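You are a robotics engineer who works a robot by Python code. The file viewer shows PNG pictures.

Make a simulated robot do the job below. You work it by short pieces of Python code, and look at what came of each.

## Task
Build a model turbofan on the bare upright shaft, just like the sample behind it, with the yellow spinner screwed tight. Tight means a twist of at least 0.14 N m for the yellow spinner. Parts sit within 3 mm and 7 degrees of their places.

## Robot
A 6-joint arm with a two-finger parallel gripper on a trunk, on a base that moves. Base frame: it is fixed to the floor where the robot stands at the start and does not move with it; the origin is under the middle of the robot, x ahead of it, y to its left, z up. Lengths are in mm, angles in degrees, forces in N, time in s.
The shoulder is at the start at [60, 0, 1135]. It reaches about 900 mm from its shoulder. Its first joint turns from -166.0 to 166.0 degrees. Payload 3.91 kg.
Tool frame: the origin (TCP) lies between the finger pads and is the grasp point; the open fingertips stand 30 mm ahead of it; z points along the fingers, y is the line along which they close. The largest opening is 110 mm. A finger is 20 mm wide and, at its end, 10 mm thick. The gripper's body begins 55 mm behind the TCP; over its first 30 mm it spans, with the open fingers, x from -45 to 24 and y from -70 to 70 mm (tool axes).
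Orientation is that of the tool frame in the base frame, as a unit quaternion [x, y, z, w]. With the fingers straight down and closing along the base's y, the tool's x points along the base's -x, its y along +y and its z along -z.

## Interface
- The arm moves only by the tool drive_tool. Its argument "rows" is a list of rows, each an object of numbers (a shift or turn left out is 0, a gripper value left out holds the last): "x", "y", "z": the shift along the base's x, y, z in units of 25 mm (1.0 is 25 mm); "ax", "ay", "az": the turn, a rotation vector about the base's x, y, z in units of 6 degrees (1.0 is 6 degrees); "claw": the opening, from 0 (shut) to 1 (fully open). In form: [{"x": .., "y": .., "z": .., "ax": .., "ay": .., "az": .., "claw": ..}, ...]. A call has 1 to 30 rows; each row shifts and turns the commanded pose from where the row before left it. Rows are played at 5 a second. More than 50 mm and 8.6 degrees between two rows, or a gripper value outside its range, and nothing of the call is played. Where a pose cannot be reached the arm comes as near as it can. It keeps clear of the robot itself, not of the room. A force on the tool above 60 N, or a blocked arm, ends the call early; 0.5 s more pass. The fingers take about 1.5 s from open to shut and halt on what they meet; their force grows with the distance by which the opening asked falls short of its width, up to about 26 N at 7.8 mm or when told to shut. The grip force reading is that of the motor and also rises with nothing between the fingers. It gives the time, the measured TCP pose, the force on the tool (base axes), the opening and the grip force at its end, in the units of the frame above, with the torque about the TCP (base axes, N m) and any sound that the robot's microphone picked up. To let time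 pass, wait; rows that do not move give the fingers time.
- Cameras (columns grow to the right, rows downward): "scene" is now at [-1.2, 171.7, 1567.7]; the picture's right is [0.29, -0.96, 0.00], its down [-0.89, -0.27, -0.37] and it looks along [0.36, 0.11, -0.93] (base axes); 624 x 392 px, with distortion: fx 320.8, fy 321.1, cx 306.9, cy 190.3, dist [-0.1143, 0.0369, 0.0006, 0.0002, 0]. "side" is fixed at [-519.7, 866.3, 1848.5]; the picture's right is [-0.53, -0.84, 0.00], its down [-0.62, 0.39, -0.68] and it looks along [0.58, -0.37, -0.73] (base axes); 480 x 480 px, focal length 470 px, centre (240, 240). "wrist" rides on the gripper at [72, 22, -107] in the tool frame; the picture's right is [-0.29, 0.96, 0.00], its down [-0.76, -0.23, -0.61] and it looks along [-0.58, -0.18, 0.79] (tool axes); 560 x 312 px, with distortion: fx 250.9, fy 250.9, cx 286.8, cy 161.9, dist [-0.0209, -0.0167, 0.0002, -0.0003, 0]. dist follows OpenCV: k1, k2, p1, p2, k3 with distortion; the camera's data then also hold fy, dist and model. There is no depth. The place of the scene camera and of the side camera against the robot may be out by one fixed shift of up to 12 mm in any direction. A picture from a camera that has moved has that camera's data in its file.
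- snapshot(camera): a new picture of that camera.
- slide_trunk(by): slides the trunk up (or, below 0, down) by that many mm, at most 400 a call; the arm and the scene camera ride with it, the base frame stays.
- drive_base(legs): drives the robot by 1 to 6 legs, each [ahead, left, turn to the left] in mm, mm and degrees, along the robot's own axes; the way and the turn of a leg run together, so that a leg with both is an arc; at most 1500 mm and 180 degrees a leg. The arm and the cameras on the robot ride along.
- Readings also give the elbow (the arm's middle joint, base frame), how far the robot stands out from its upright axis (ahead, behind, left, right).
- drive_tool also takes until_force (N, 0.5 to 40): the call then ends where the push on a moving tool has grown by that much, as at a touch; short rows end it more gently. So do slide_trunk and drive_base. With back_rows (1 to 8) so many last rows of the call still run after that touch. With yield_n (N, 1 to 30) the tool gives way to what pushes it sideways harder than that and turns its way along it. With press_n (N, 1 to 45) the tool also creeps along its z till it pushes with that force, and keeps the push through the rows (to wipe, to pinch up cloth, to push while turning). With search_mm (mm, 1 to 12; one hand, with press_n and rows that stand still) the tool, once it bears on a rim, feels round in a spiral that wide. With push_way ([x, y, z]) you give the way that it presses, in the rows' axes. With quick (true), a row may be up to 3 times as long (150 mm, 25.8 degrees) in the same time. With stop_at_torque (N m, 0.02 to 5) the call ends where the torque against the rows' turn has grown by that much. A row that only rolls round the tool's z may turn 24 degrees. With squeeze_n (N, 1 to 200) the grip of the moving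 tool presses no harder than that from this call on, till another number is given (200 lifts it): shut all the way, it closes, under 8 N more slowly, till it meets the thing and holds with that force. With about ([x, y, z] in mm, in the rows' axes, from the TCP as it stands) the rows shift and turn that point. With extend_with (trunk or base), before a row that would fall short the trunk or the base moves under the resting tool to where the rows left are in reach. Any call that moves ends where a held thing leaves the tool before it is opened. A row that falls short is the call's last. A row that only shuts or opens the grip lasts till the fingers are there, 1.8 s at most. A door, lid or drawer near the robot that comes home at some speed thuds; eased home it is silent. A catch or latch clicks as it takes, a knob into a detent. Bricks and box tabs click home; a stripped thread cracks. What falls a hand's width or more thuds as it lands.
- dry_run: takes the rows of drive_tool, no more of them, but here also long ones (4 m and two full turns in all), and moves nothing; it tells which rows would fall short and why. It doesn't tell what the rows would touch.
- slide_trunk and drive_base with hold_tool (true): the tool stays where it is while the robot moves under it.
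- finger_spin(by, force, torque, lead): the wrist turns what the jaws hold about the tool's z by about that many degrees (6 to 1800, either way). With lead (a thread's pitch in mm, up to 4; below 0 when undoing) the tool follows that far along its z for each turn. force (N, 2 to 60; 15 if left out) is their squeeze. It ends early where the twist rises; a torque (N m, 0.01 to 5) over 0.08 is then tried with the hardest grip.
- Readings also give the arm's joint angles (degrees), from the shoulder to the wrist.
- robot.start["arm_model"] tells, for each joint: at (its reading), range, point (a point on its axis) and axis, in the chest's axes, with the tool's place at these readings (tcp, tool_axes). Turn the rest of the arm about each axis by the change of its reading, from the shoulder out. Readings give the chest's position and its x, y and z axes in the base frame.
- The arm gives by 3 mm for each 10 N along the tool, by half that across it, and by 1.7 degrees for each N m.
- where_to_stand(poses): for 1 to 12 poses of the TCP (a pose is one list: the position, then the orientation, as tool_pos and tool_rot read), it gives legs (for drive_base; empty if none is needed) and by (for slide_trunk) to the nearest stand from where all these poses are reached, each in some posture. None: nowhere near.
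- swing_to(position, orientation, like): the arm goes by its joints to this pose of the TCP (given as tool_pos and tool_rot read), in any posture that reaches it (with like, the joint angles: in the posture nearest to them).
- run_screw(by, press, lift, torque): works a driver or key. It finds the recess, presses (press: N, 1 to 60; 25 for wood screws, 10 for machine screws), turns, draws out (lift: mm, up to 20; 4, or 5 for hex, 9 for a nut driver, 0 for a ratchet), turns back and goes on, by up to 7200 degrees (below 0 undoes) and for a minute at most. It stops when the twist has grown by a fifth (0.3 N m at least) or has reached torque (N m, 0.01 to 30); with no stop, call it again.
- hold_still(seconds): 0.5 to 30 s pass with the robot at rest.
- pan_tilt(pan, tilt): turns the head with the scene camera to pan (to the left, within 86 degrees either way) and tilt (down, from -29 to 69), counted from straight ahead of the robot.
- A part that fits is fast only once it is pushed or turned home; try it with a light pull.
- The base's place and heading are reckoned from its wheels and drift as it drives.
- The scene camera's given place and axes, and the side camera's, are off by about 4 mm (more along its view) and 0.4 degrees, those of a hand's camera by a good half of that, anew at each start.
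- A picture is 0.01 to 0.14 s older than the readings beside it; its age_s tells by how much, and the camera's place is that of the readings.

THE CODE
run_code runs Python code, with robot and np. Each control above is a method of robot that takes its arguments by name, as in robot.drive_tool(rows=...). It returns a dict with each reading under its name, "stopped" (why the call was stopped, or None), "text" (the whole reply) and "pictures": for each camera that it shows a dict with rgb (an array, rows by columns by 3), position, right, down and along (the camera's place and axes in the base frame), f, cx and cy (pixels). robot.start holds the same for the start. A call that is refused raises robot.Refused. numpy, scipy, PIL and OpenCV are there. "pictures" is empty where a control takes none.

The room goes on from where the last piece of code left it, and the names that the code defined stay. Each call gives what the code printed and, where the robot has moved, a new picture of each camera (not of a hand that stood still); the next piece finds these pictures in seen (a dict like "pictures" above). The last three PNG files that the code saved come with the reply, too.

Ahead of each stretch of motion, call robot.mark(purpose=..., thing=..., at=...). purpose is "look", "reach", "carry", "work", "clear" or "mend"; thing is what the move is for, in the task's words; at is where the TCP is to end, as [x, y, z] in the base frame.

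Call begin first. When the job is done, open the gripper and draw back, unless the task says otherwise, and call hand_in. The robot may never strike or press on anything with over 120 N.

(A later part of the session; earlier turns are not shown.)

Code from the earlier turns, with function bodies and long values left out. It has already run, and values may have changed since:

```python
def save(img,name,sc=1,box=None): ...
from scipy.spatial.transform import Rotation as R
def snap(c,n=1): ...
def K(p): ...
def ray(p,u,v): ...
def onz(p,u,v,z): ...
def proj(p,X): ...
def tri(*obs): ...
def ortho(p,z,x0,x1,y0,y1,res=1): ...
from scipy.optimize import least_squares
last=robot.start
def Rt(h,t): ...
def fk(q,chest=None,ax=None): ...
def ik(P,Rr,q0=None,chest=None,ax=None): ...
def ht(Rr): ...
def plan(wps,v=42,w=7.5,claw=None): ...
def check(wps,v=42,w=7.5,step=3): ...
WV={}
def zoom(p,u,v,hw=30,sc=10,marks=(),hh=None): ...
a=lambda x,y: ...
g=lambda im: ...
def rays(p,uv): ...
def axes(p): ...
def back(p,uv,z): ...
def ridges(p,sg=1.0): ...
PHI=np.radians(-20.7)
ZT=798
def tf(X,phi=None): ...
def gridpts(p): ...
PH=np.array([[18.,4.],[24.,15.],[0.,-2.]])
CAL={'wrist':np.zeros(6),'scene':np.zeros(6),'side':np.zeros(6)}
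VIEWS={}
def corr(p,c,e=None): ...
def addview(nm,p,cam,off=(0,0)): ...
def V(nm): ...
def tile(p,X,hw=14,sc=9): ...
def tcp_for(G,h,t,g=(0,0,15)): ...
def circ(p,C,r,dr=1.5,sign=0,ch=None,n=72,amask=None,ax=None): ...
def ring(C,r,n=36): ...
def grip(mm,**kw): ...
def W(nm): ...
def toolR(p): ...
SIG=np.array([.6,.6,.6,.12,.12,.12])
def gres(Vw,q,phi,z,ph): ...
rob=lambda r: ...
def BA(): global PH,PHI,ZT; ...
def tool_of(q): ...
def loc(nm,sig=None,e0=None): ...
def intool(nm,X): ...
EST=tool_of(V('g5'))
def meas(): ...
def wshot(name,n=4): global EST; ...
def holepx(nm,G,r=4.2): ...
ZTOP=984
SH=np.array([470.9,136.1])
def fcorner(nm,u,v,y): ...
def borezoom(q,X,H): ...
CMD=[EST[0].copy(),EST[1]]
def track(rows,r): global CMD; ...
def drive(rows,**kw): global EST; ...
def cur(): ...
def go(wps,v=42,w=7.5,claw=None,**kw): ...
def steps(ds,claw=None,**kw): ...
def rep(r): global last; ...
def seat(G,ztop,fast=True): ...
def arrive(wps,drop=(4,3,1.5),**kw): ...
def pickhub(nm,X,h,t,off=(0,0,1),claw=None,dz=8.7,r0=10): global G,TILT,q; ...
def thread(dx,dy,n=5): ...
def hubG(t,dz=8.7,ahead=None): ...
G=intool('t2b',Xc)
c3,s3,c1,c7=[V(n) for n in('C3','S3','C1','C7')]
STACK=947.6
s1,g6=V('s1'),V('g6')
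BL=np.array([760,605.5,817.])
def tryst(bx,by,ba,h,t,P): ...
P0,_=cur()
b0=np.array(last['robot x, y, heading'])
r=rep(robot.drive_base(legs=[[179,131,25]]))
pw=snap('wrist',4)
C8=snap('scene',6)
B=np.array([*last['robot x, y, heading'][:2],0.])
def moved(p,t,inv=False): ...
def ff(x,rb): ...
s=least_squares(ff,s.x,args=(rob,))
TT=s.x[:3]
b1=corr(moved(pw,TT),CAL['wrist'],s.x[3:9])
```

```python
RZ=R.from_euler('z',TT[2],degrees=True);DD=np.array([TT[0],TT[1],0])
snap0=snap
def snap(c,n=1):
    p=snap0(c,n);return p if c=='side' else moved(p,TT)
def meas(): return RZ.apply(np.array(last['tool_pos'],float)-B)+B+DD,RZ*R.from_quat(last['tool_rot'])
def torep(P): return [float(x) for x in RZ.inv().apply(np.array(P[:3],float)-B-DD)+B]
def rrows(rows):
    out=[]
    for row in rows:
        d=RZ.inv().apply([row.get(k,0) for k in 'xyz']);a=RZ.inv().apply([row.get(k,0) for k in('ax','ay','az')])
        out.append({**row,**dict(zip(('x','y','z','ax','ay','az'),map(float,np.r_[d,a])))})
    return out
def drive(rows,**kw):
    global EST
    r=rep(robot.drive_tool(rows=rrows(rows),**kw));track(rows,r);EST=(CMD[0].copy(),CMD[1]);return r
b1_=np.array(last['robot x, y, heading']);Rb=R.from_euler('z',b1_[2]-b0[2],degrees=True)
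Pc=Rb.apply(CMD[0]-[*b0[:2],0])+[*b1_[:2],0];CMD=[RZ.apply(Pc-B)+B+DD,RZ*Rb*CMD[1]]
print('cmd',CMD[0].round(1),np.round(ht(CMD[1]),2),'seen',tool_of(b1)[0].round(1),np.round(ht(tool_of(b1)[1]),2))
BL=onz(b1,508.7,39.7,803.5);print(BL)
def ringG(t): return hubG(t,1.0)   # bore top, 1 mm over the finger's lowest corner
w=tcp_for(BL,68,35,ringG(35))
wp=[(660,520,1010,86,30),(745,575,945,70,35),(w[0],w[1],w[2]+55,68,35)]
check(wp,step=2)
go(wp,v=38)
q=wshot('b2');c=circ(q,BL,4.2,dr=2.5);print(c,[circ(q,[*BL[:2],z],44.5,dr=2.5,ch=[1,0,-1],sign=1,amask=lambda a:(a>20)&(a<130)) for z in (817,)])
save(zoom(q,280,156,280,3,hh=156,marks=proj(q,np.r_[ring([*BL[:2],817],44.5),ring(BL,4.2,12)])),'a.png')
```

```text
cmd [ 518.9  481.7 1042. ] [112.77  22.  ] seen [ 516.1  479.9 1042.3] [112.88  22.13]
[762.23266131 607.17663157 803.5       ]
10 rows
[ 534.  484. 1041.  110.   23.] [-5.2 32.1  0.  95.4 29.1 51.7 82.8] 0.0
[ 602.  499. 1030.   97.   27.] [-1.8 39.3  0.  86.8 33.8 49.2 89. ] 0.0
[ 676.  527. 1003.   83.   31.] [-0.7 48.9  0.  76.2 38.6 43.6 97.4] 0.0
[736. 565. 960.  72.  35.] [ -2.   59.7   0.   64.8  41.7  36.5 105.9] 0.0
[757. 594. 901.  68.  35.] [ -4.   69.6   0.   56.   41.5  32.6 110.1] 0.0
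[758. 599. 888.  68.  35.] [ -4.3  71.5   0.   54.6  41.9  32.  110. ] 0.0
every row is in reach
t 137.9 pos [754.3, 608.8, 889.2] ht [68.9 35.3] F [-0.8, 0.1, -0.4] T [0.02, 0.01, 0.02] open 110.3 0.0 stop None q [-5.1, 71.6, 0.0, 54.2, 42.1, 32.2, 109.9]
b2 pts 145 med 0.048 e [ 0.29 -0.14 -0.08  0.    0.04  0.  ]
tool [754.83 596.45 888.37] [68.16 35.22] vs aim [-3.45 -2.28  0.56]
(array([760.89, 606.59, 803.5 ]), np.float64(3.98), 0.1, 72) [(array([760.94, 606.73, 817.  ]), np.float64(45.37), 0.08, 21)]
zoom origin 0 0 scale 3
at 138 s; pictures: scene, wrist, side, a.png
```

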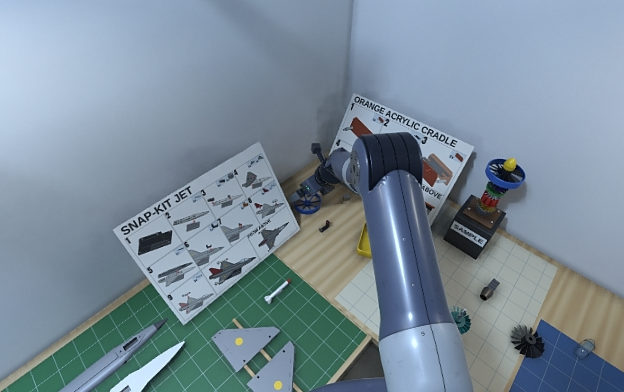

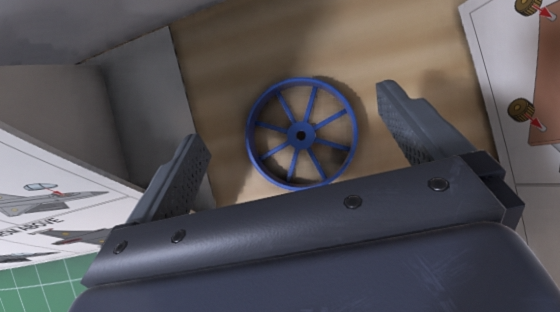

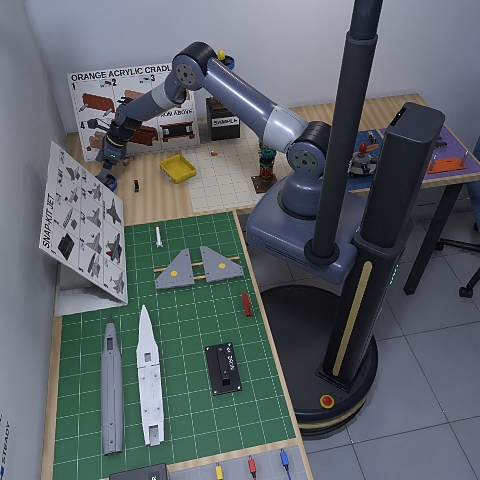

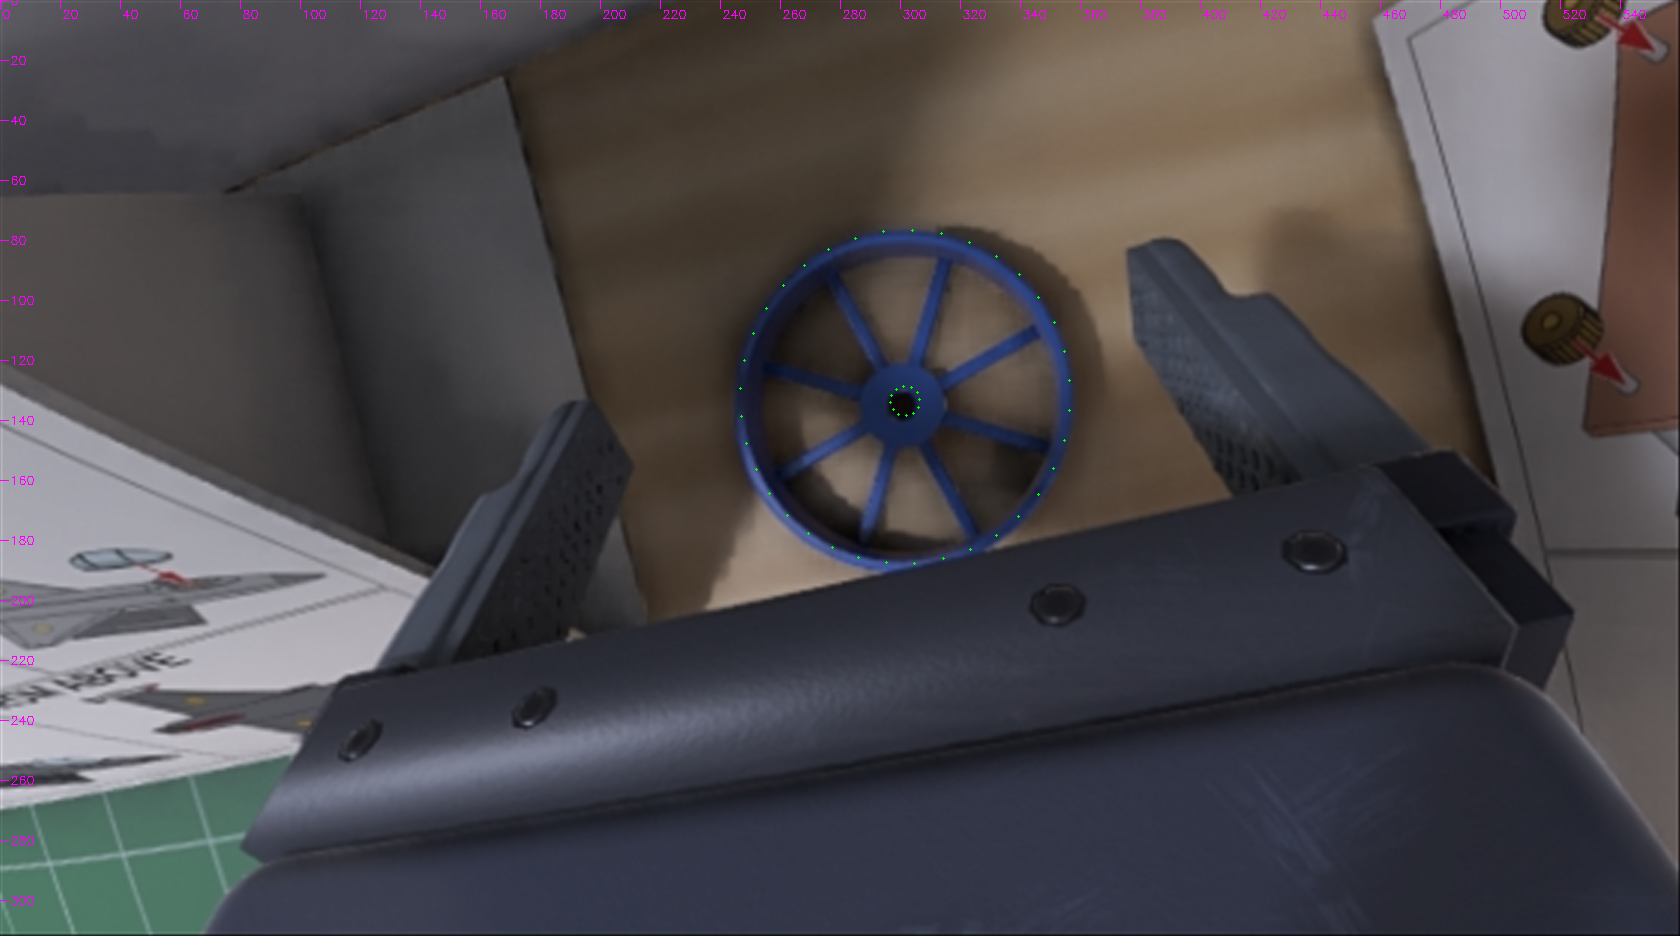

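```python
CMD[0]+=[-3,-2.1,0.4];BL=c[0]
pickhub('b3',BL,68,35,off=(0,0,.5),dz=0.5)
print('corner',EST[0]+EST[1].apply([-10,0,30]))
save(g(zoom(q,286,140,140,5,hh=90,marks=proj(q,ring(EST[0]+EST[1].apply(G)+[0,0,13.5],45)))),'a.png')
```

```text
t 140.2 pos [756.6, 611.5, 835.0] ht [68.9 35.3] F [-0.6, 0.9, 0.4] T [0.01, -0.01, 0.01] open 110.3 0.2 stop None q [-5.3, 78.5, 0.0, 50.2, 45.4, 30.0, 106.1]
b3a pts 0 med None e [0. 0. 0. 0. 0. 0.]
tool [756.81 600.87 833.41] [68.11 35.15] vs aim [-0.13  2.73 -0.4 ]
(array([760.7 , 608.04, 803.5 ]), np.float64(4.07), 0.09, 67) left to go [-0.09 -1.35 -0.13]
t 141.5 pos [756.1, 610.8, 835.2] ht [69.  35.2] F [0.32, 0.41, 0.16] T [0.02, -0.01, -0.02] open 91.0 25.9 stop None q [-5.3, 78.6, 0.0, 50.2, 45.1, 30.0, 106.4]
b3b pts 33 med 0.044 e [-0.04 -0.11  0.05 -0.02 -0.01 -0.03]
tool [756.29 599.29 833.56] [68.25 34.99] vs aim [-0.58  2.23 -0.15]
(array([759.54, 607.23, 803.5 ]), np.float64(4.14), 0.09, 66) [-10.21   0.07  29.55]
zoom origin 186 70 scale 7
corner [759.63791665 607.65189862 803.25059288]
zoom origin 146 50 scale 5
at 142 s; pictures: scene, wrist, side, a.png
```

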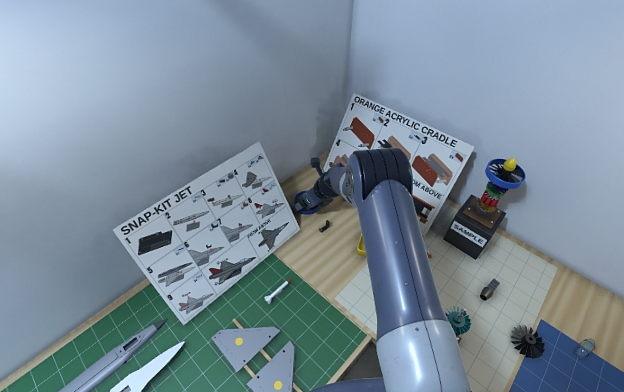

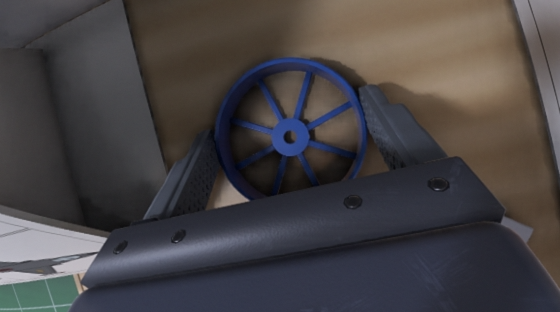

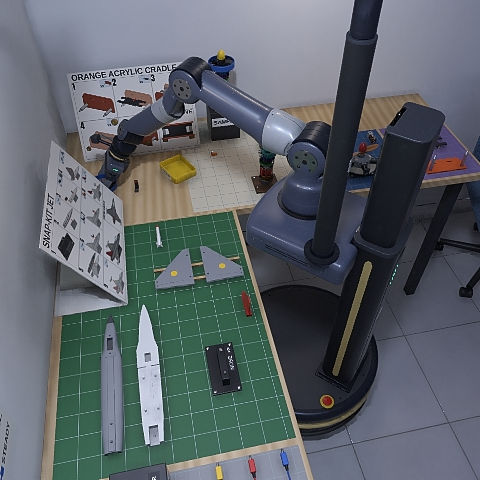

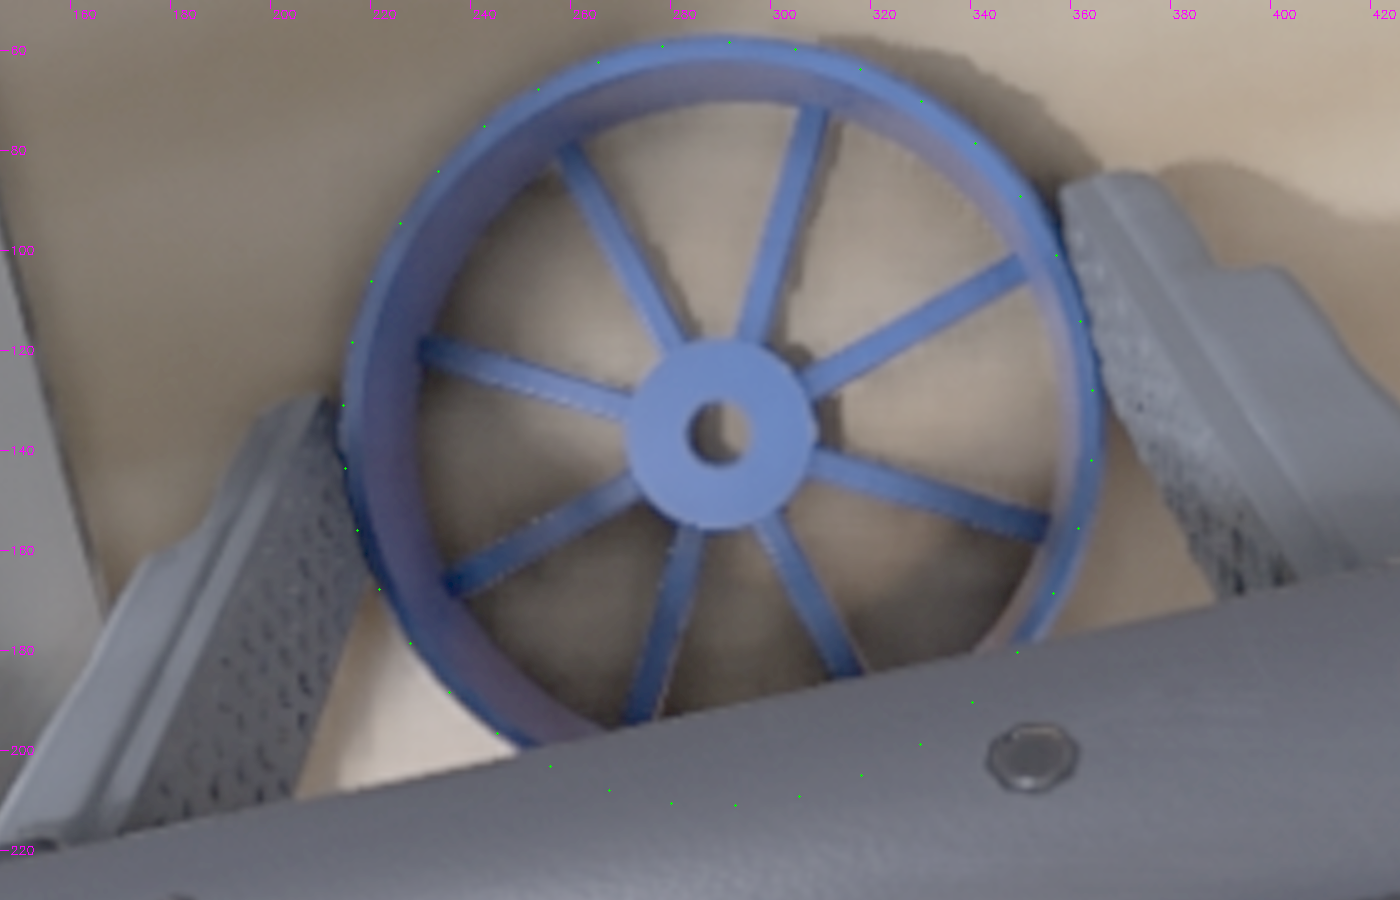

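```python
H=4.5;OFF=np.array([0,.8]);hd=50;TILT=35.05
w=tcp_for([*(SH-OFF),ZTOP+H+6],hd,TILT,G)
P0,_=cur()
wp=[(P0[0]-6,P0[1]-18,P0[2]+60,68,TILT),(650,405,1015,64,TILT),(515,190,1046,54,TILT),w]
rows,Q=plan(wp);check(wp,step=2)
robot.mark(purpose='carry',thing='blue fan casing ring',at=torep(tcp_for([*SH,STACK+H],hd,TILT,G)))
assert 'every row' in robot.dry_run(rows=rrows(rows))['text']
arrive(wp,v=40)
q=wshot('b4');X=EST[0]+EST[1].apply(G);print(X,circ(q,X,4.2,dr=1),circ(q,X,12,dr=1));borezoom(q,X,H)
```

```text
18 rows
[756. 594. 849.  68.  35.] [ -4.   75.4   0.   54.4  46.3  29.5 104.6] 0.0
[745. 566. 913.  68.  35.] [ -2.1  65.1   0.   63.7  45.7  31.2 104.1] 0.0
[716. 513. 963.  67.  35.] [ 1.5 53.6  0.  77.4 49.  31.1 98.3] 0.0
[679. 452. 998.  65.  35.] [ 6.3 43.3  0.  90.4 52.7 31.3 91.3] 0.0
[ 639.  387. 1019.   63.   35.] [ 13.   34.5   0.  102.   56.1  32.5  83.3] 0.0
[ 599.  320. 1033.   61.   35.] [ 22.1  26.9   0.  111.7  57.6  34.9  75.9] 0.0
[ 558.  253. 1043.   57.   35.] [ 34.   20.4   0.  119.4  56.4  39.   69.1] 0.0
[ 513.  188. 1046.   54.   35.] [ 49.2  16.    0.  124.8  53.2  44.5  61.6] 0.0
[ 473.  138. 1029.   51.   35.] [ 63.2  17.4   0.  128.2  52.1  46.8  50.7] 0.0
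[ 465.  129. 1025.   50.   35.] [ 66.1  18.2   0.  128.7  51.9  47.   48.3] 0.0
every row is in reach
t 146.6 pos [470.6, 139.9, 1024.6] ht [50.9 35. ] F [-0.3, 0.8, -0.3] T [0.03, -0.03, -0.03] open 91.0 26.2 stop None q [63.0, 18.2, 0.0, 128.6, 53.0, 45.9, 49.4]
b4 pts 2692 med 0.06 e [-0.92 -0.6   0.37 -0.01 -0.08  0.09]
tool [ 465.58  129.41 1024.06] [50.17 35.06] vs aim [ 0.27  0.66 -0.5 ]
[471.18475638 135.95580349 994.00554746] (array([471.23, 135.85, 994.01]), np.float64(4.26), 0.1, 72) (array([471.31, 135.93, 994.01]), np.float64(12.24), 0.1, 67)
zoom origin 272 120 scale 14
zoom origin 444 287 scale 14
zoom origin 248 118 scale 14
at 147 s; pictures: scene, wrist, side, b.png
```

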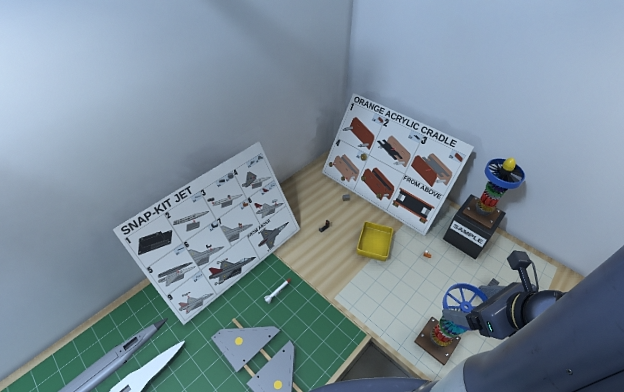

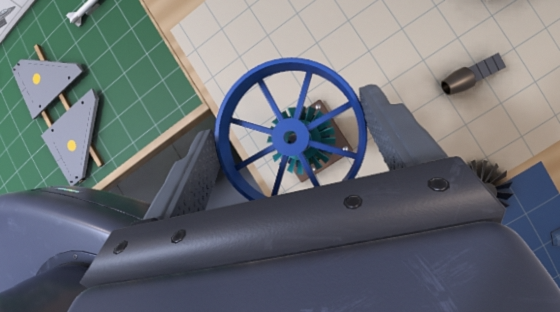

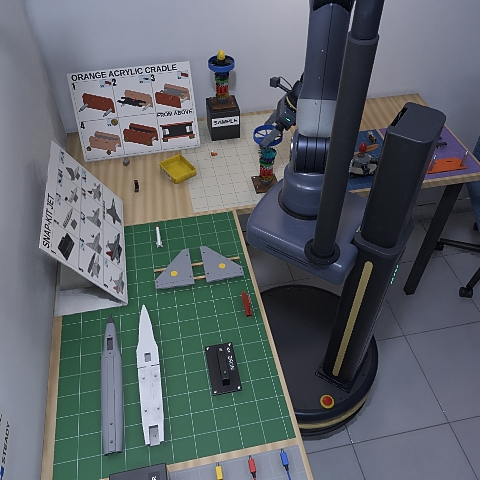

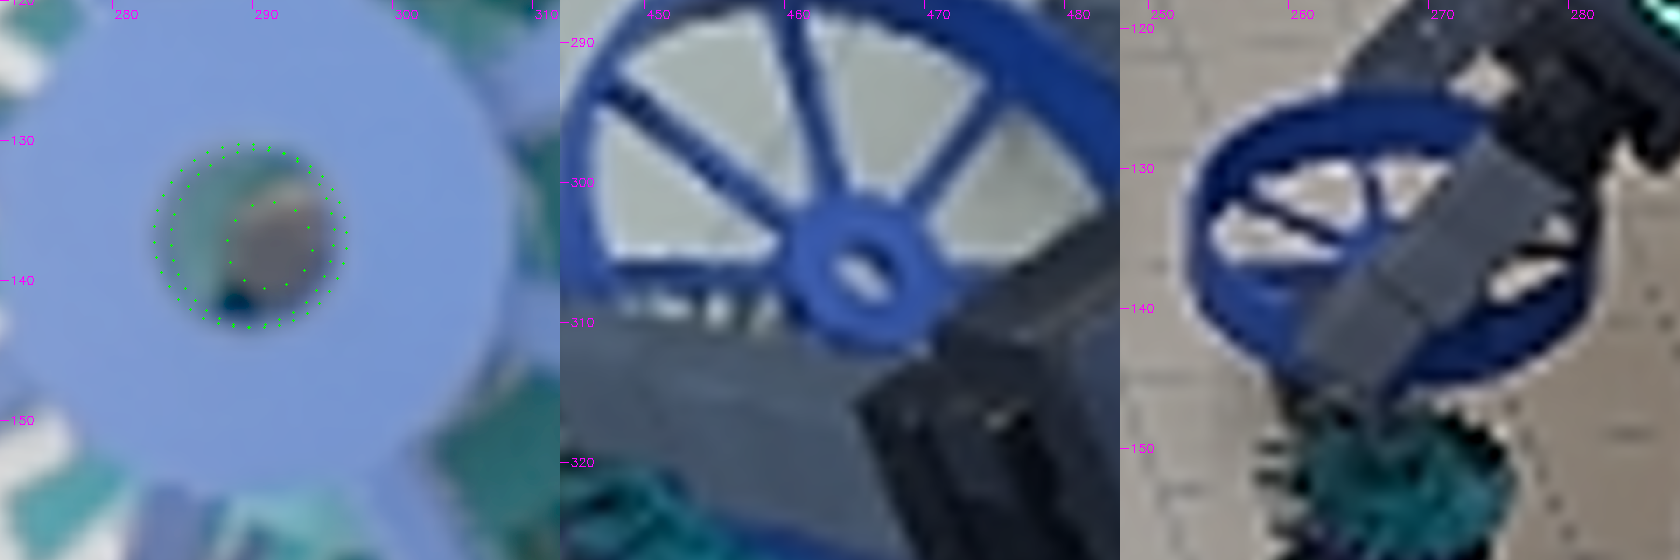

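```python
thread(-.2,0)
q=wshot('b5');X=EST[0]+EST[1].apply(G);print(X)
addview('C8',moved(C8,TT),'scene');c8=loc('C8')
FAN,e=tri((c3,383.4,246.3),(s3,301.2,147.2));print(FAN,e)
save(np.hstack([g(tile(c8,FAN,22,14)),g(tile(c3,FAN,22,14))]),'a.png')
SP=np.array([374,12,815.])
save(np.hstack([g(tile(p,SP,16,12)) for p in (V('g1'),c1,c3,s3)]),'b.png')
save(g(zoom(V('r1'),55,292,28,14,hh=20)),'c.png')
```

```text
t 148.6 pos [470.2, 138.6, 996.3] ht [50.9 35. ] F [0.9, 0.6, -0.1] T [0.0, 0.01, -0.03] open 91.0 26.1 stop None q [63.1, 24.3, 0.0, 129.6, 59.0, 42.0, 40.8]
t 149.3 pos [469.6, 138.4, 990.9] ht [50.7 35. ] F [0.1, -0.3, 0.1] T [0.02, -0.02, 0.02] open 91.0 26.2 stop None q [63.1, 25.7, 0.0, 129.7, 60.5, 41.3, 38.9]
t 151.2 pos [469.3, 139.7, 981.5] ht [50.9 35.1] F [-0.1, 0.1, 0.5] T [0.04, 0.0, 0.01] open 91.0 25.9 stop stopped in row 6: the force on the tool changed by as much as was asked; the commanded pose now lies on the row's line, as far along as the tool got q [63.0, 27.7, 0.0, 129.9, 62.8, 40.2, 36.0]
b5 pts 2365 med 0.06 e [-0.39 -0.63  0.07  0.01 -0.03 -0.06]
tool [465.05 129.83 980.85] [50.18 35.05] vs aim [-0.06  1.09 -0.66]
[470.66573386 136.3657727  950.79382097]
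C8 pts 1886 med 0.068 e [ 0.96  0.29 -0.14  0.08 -0.04 -0.05]
[547.9 -75.4 822.9] [0.7, 0.7]
zoom origin 508 316 scale 14
zoom origin 361 224 scale 14
zoom origin 40 33 scale 12
zoom origin 397 170 scale 12
zoom origin 345 290 scale 12
zoom origin 296 168 scale 12
zoom origin 27 272 scale 14
at 151 s; pictures: scene, wrist, side, a.png, b.png, c.png
```

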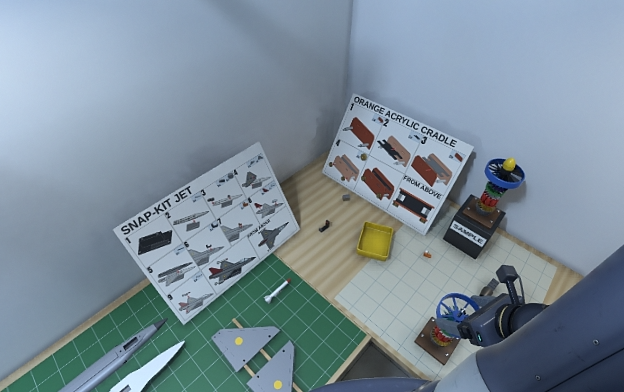

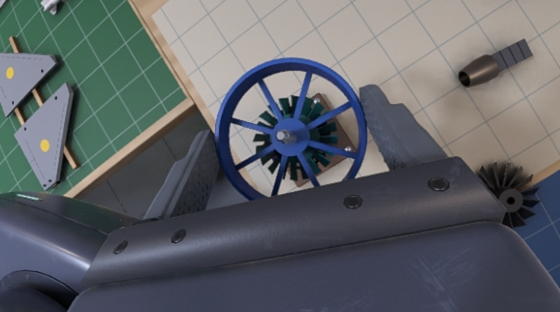

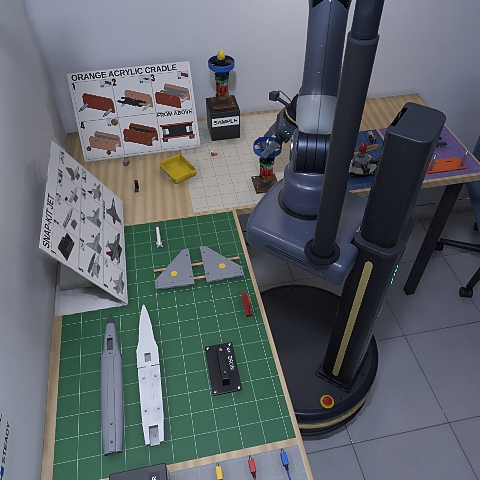

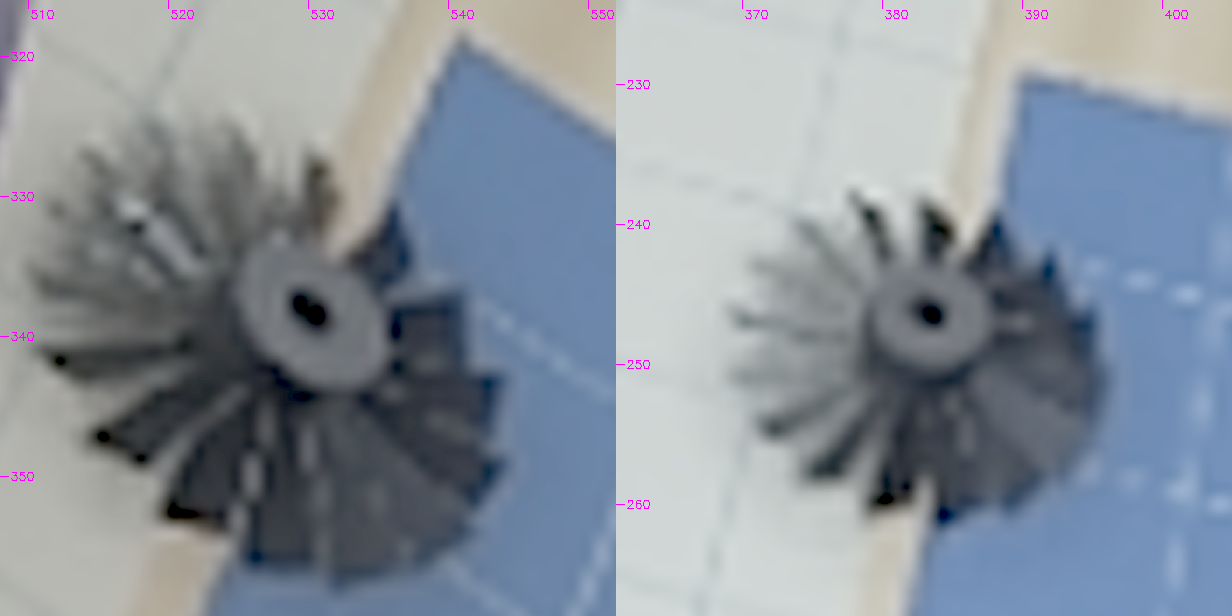

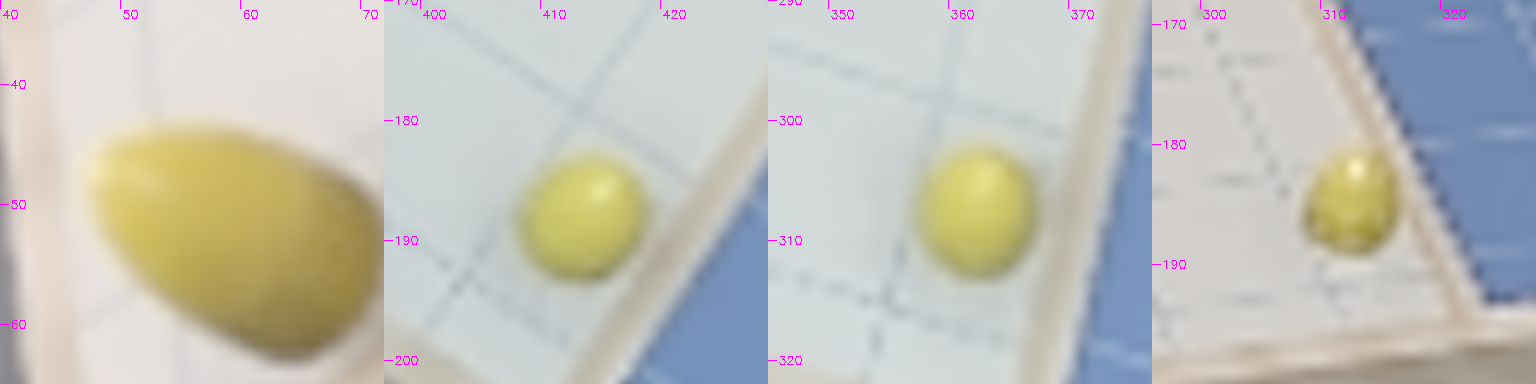

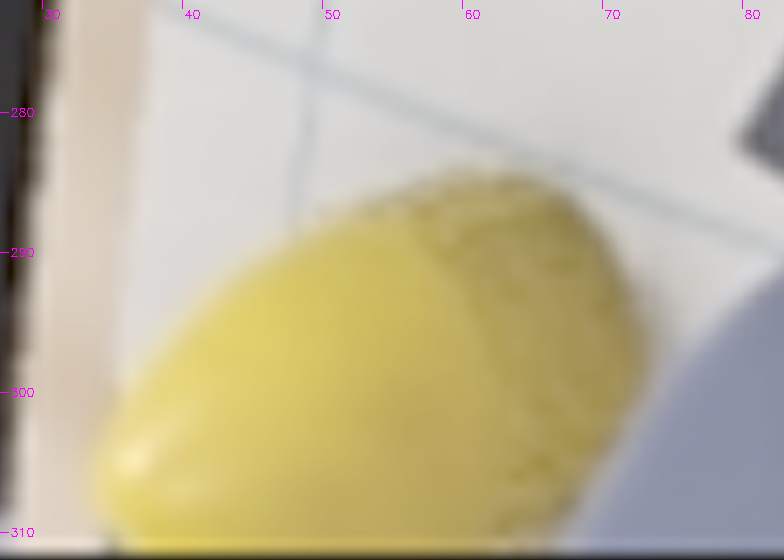

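```python
STACK=951.0
FAN,e=tri((c3,383.4,246.3),(c8,530.1,338.1),(V('b5'),511,201));print(FAN,e)
robot.mark(purpose='clear',thing='blue fan casing ring',at=torep(CMD[0]))
grip(104)
w=tcp_for(FAN,50,35,hubG(35));P0,_=cur()
wp=[(P0[0],P0[1]-4,P0[2]+42,50,35),(490,55,1030,50,35),(530,-55,970,50,35),(w[0],w[1],w[2]+45,50,35)]
check(wp,step=1)
rows,Q=plan(wp,v=38)
for row,x in zip(rows,Q):
    if x[1]<70: row['claw']=42/110
assert 'every row' in robot.dry_run(rows=rrows(rows))['text']
robot.mark(purpose='reach',thing='black fan',at=torep(w))
drive(rows)
q=wshot('f1');c=circ(q,FAN,4.2,dr=2.5,sign=1);print(c)
save(g(zoom(q,280,156,280,3,hh=156,marks=proj(q,ring(FAN,13)))),'a.png')
save(np.hstack([g(tile(q,FAN,55,7)),g(tile(V('b5'),FAN,55,7))]),'b.png')
```

```text
[548.1 -75.8 822.3] [0.4, 0.6, 0.5]
t 151.8 pos [469.4, 139.6, 981.3] ht [50.9 35.1] F [-0.06, -0.04, 0.41] T [-0.01, 0.02, -0.01] open 103.6 0.1 stop None q [63.0, 27.8, 0.0, 129.8, 62.8, 40.2, 35.9]
10 rows
[465. 128. 998.  50.  35.] [ 65.7  23.6   0.  129.6  57.2  43.   41.1] 0.0
[ 467.  118. 1026.   50.   35.] [ 67.2  18.5   0.  127.4  50.5  48.   48.9] 0.0
[ 481.   79. 1029.   50.   35.] [ 71.1  21.9   0.  120.8  46.6  51.8  50. ] 0.0
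[ 495.   41. 1029.   50.   35.] [ 74.1  26.2   0.  114.   43.9  54.9  50.6] 0.0
[ 508.    4. 1016.   50.   35.] [ 76.4  31.9   0.  107.5  42.5  56.5  49.9] 0.0
[520. -30. 995.  50.  35.] [ 78.1  38.2   0.  101.4  41.8  57.1  48.8] 0.0
[531. -58. 966.  50.  35.] [79.3 44.8  0.  95.9 41.8 56.7 47.3] 0.0
[538. -74. 929.  50.  35.] [79.8 51.4  0.  91.9 42.7 55.1 44.9] 0.0
[541. -81. 903.  50.  35.] [80.  55.6  0.  89.8 43.6 53.6 43. ] 0.0
[542. -83. 889.  50.  35.] [80.1 57.7  0.  88.9 44.2 52.7 42. ] 0.0
every row is in reach
t 155.1 pos [548.6, -70.7, 889.3] ht [51.  35.1] F [-0.4, -0.2, -0.2] T [0.0, 0.01, -0.02] open 41.5 0.0 stop None q [78.4, 57.7, 0.0, 89.3, 44.9, 52.5, 42.1]
f1 pts 1528 med 0.054 e [-0.21 -0.12  0.13  0.05 -0.04 -0.07]
tool [541.12 -80.81 888.63] [50.22 35.22] vs aim [-0.61  1.81 -0.28]
(array([548.58, -76.18, 822.3 ]), np.float64(4.19), 0.14, 72)
zoom origin 0 0 scale 3
zoom origin 245 83 scale 7
zoom origin 455 146 scale 7
at 155 s; pictures: scene, wrist, side, a.png, b.png
```

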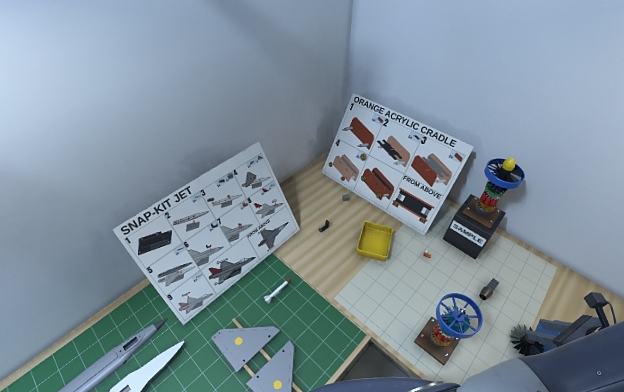

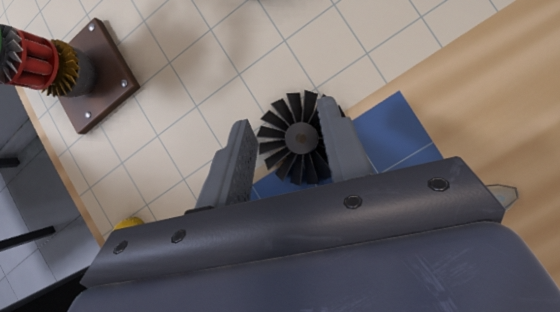

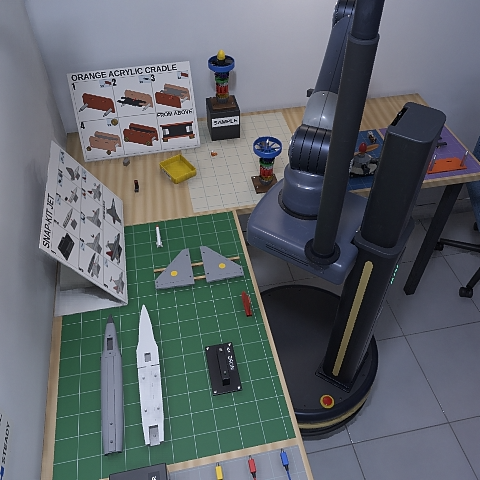

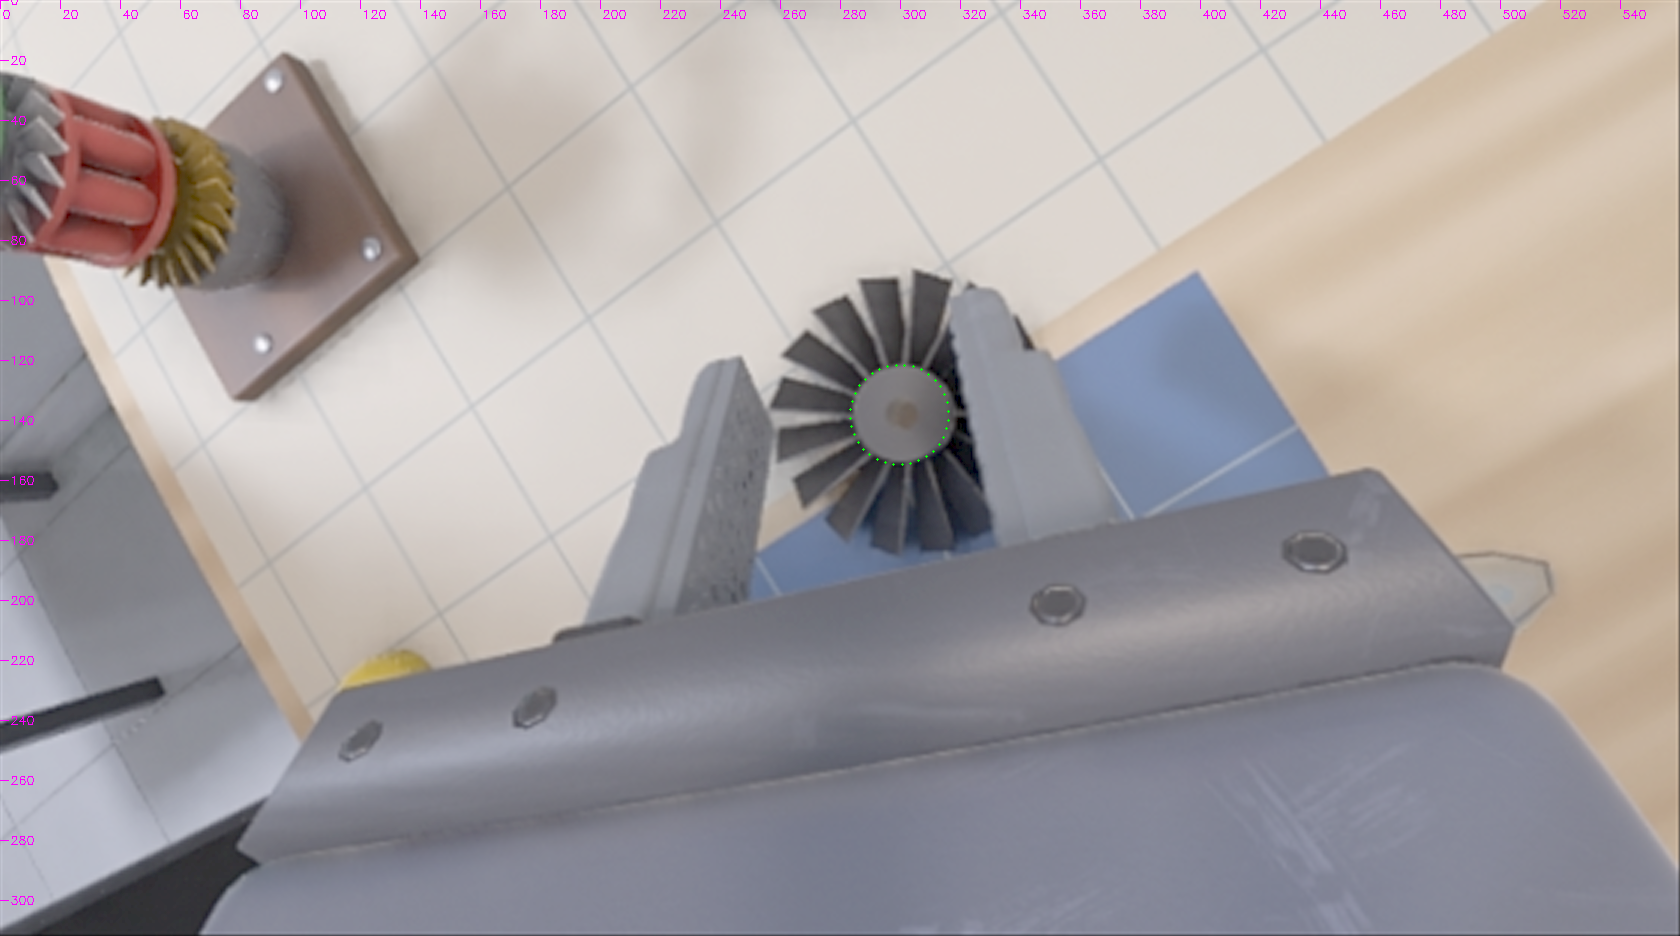

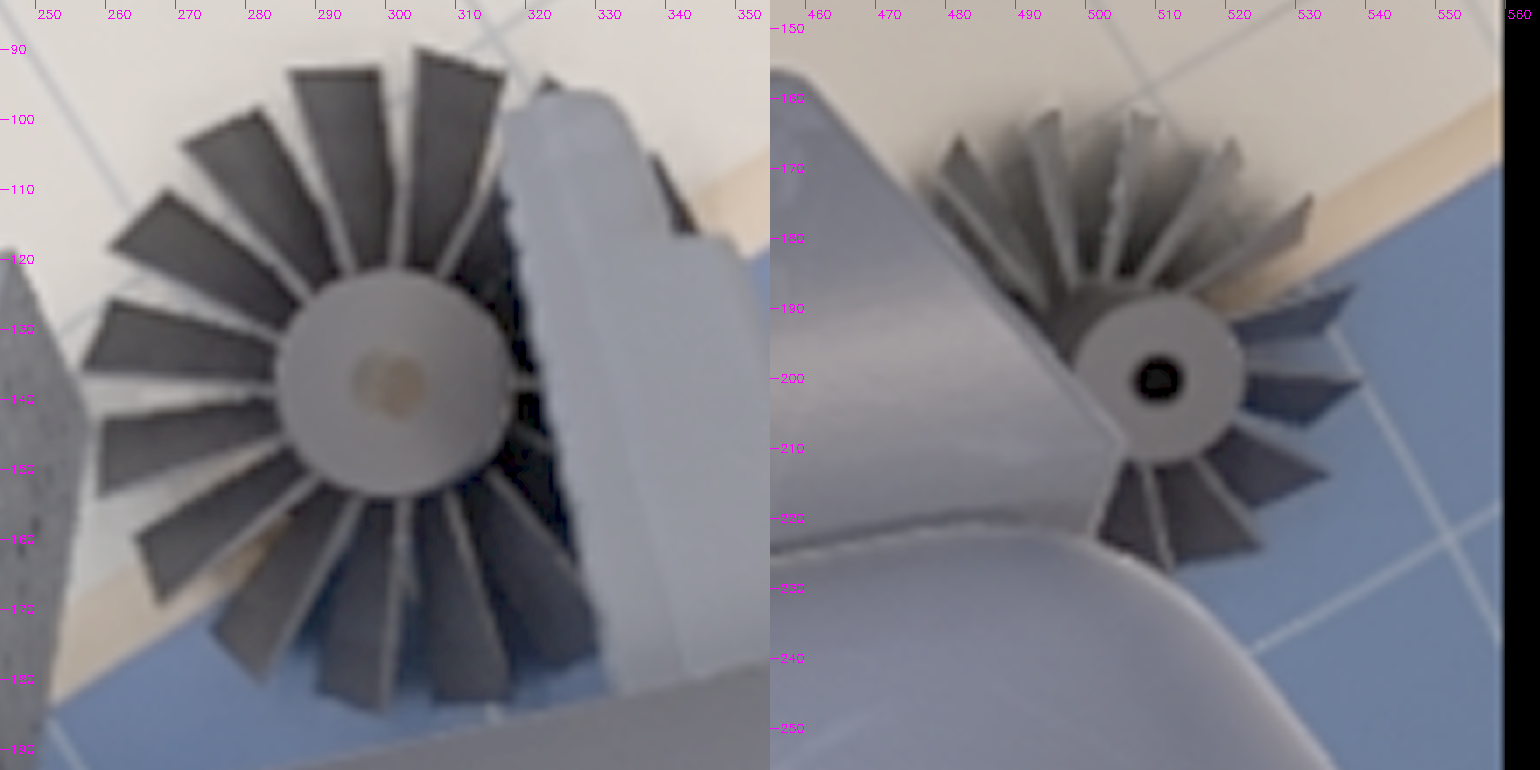

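```python
c=circ(q,FAN,13,dr=1.5);print(c);FAN=c[0];b5=V('b5')
zs=np.arange(805,822,.25);zb=[zs[np.argmin([abs(np.linalg.norm(onz(b5,u,v,z)[:2]-FAN[:2])-13) for z in zs])] for u,v in((498.6,186.6),(503,186),(494.3,189.8))];print(zb)
dz=min(8.7,FAN[2]-np.mean(zb)-1.8);print(dz)
assert dz>5
w=tcp_for(FAN+[0,-.9,.4],50,35,hubG(35,dz))
arrive([w],v=22)
q=wshot('f2');c=circ(q,FAN,13,dr=1.5);d=c[0]-(EST[0]+EST[1].apply(hubG(35,dz)));print(c,d)
if np.linalg.norm(d)<2 and c[2]<.3 and abs(c[1]-13)<.5:
    grip(0);q=wshot('f3');c=circ(q,FAN,13,dr=1.2,amask=lambda a:(a>20)&(a<260));print(c,circ(q,FAN,4.2,dr=1));G=intool('f3',c[0]);print(G);TILT=ht(EST[1])[1]
save(g(zoom(q,286,140,100,7,hh=70,marks=proj(q,np.r_[ring(c[0],4.2,12),ring(c[0],13)]))),'a.png')
```

```text
(array([548.76, -76.  , 822.3 ]), np.float64(12.63), 0.14, 65)
[np.float64(807.5), np.float64(807.5), np.float64(809.0)]
8.7
t 156.9 pos [550.1, -72.5, 844.3] ht [51.  35.1] F [0.5, 0.1, -0.2] T [0.01, 0.01, 0.01] open 41.5 0.1 stop None q [78.4, 64.2, 0.0, 86.8, 47.2, 49.7, 38.4]
f2 pts 1393 med 0.046 e [ 0.41  0.26 -0.01  0.03 -0.06 -0.02]
tool [542.31 -82.09 843.89] [50.24 35.23] vs aim [-0.08  1.63 -0.42]
(array([548.75, -76.09, 822.3 ]), np.float64(12.51), 0.08, 72) [ 0.10017841 -0.95957292 -0.01650268]
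t 157.7 pos [549.6, -72.2, 844.4] ht [50.7 35.2] F [0.11, 0.06, 0.41] T [0.04, -0.01, -0.03] open 23.0 25.4 stop None q [78.4, 64.0, 0.0, 87.1, 47.4, 49.5, 38.2]
f3 pts 1437 med 0.053 e [-0.1  -0.3  -0.43  0.18  0.04  0.11]
tool [542.1  -81.41 844.52] [50.19 35.19] vs aim [-0.21  0.68  0.63]
(array([548.  , -74.85, 822.3 ]), np.float64(12.54), 0.21, 45) (array([547.79, -75.35, 822.3 ]), np.float64(4.23), 0.1, 72)
[-5.6   0.36 23.24]
zoom origin 186 70 scale 7
at 158 s; pictures: scene, wrist, side, a.png
```

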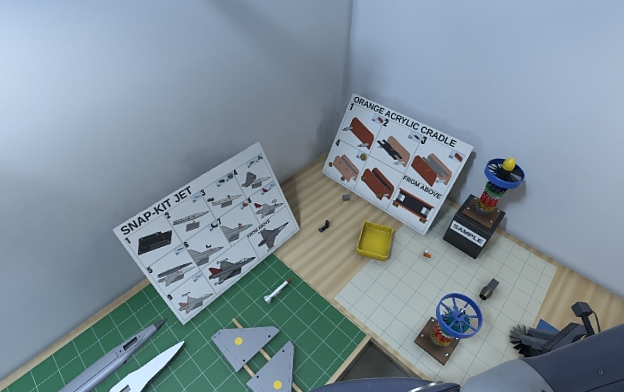

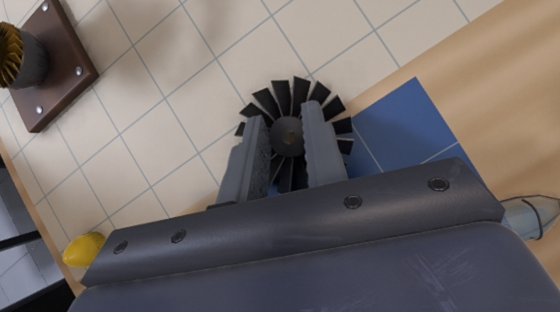

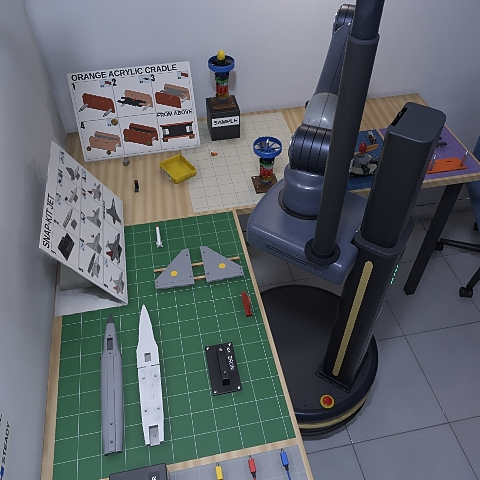

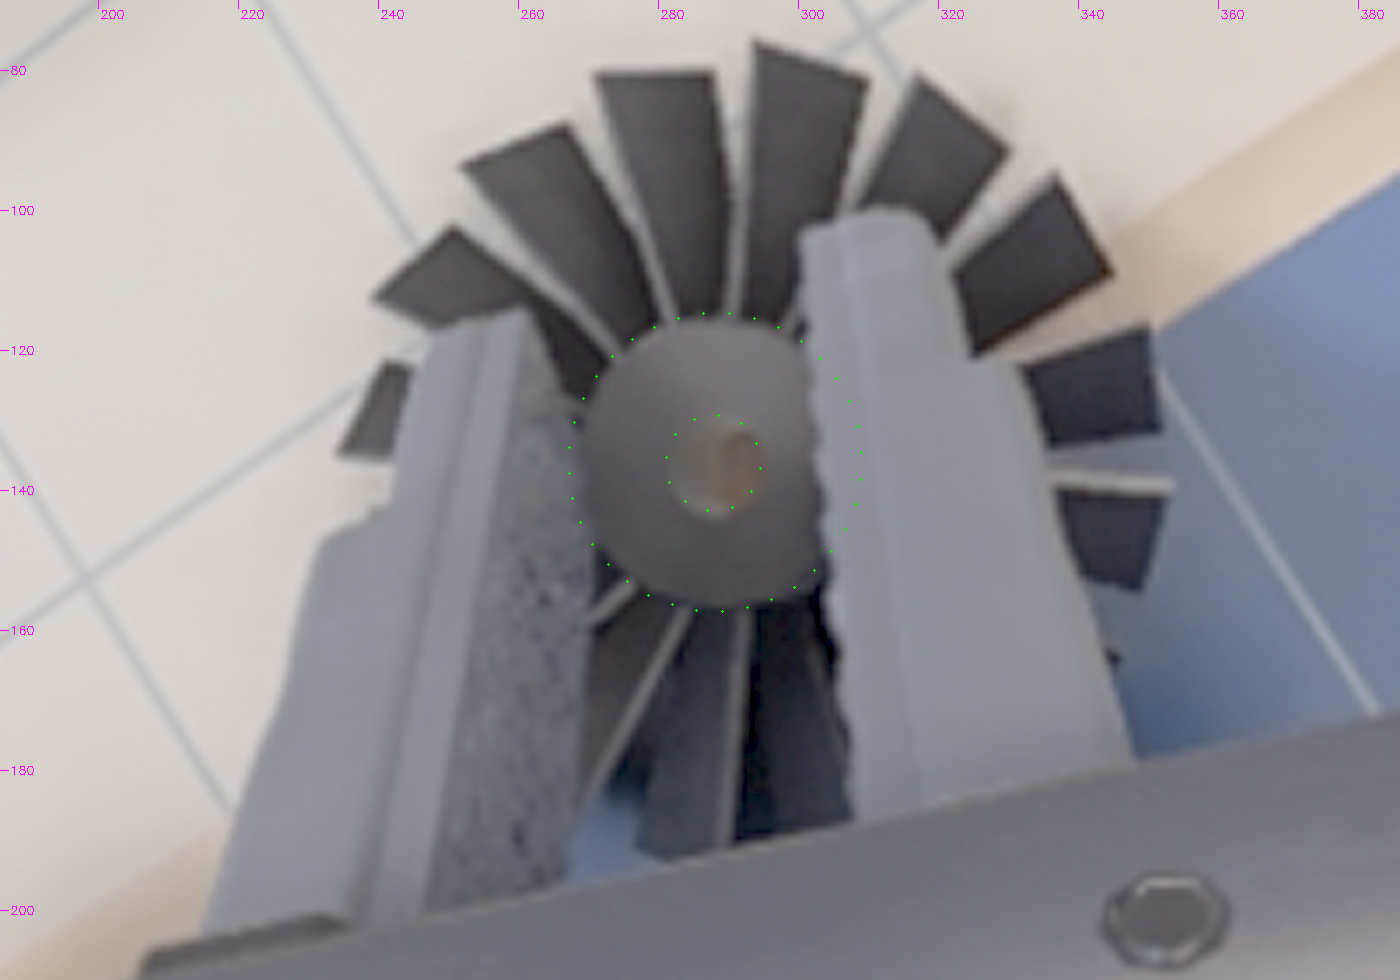

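```python
G=intool('f3',[547.85,-75.25,822.3]);print(G)
H=23.5;OFF=np.array([.15,.8]);hd=50
w=tcp_for([*(SH-OFF),ZTOP+H+5.5],hd,TILT,G)
P0,_=cur()
wp=[(P0[0]-3,P0[1]+6,P0[2]+60,50,TILT),(515,5,1020,50,TILT),(478,95,1048,50,TILT),w]
rows,Q=plan(wp)
robot.mark(purpose='carry',thing='black fan',at=torep(tcp_for([*SH,STACK+H],hd,TILT,G)))
assert 'every row' in robot.dry_run(rows=rrows(rows))['text']
arrive(wp,v=38)
q=wshot('f4');X=EST[0]+EST[1].apply(G);print(X,circ(q,X,4.2,dr=1));borezoom(q,X,H)
```

```text
[-5.93  0.5  23.01]
t 161.4 pos [469.6, 140.1, 1036.2] ht [50.9 35.1] F [-0.3, -0.5, 0.0] T [0.03, -0.03, 0.02] open 22.9 25.7 stop None q [63.1, 15.8, 0.0, 128.4, 51.0, 47.8, 52.2]
f4 pts 3115 med 0.065 e [-0.49 -1.52  0.4   0.07 -0.1  -0.04]
tool [ 463.85  130.33 1035.41] [50.19 35.14] vs aim [-1.11  1.16  0.19]
[ 469.61322534  136.45487051 1013.17892459] (array([ 469.55,  136.52, 1013.18]), np.float64(4.26), 0.05, 68)
zoom origin 271 120 scale 14
zoom origin 444 288 scale 14
zoom origin 248 118 scale 14
at 161 s; pictures: scene, wrist, side, b.png
```

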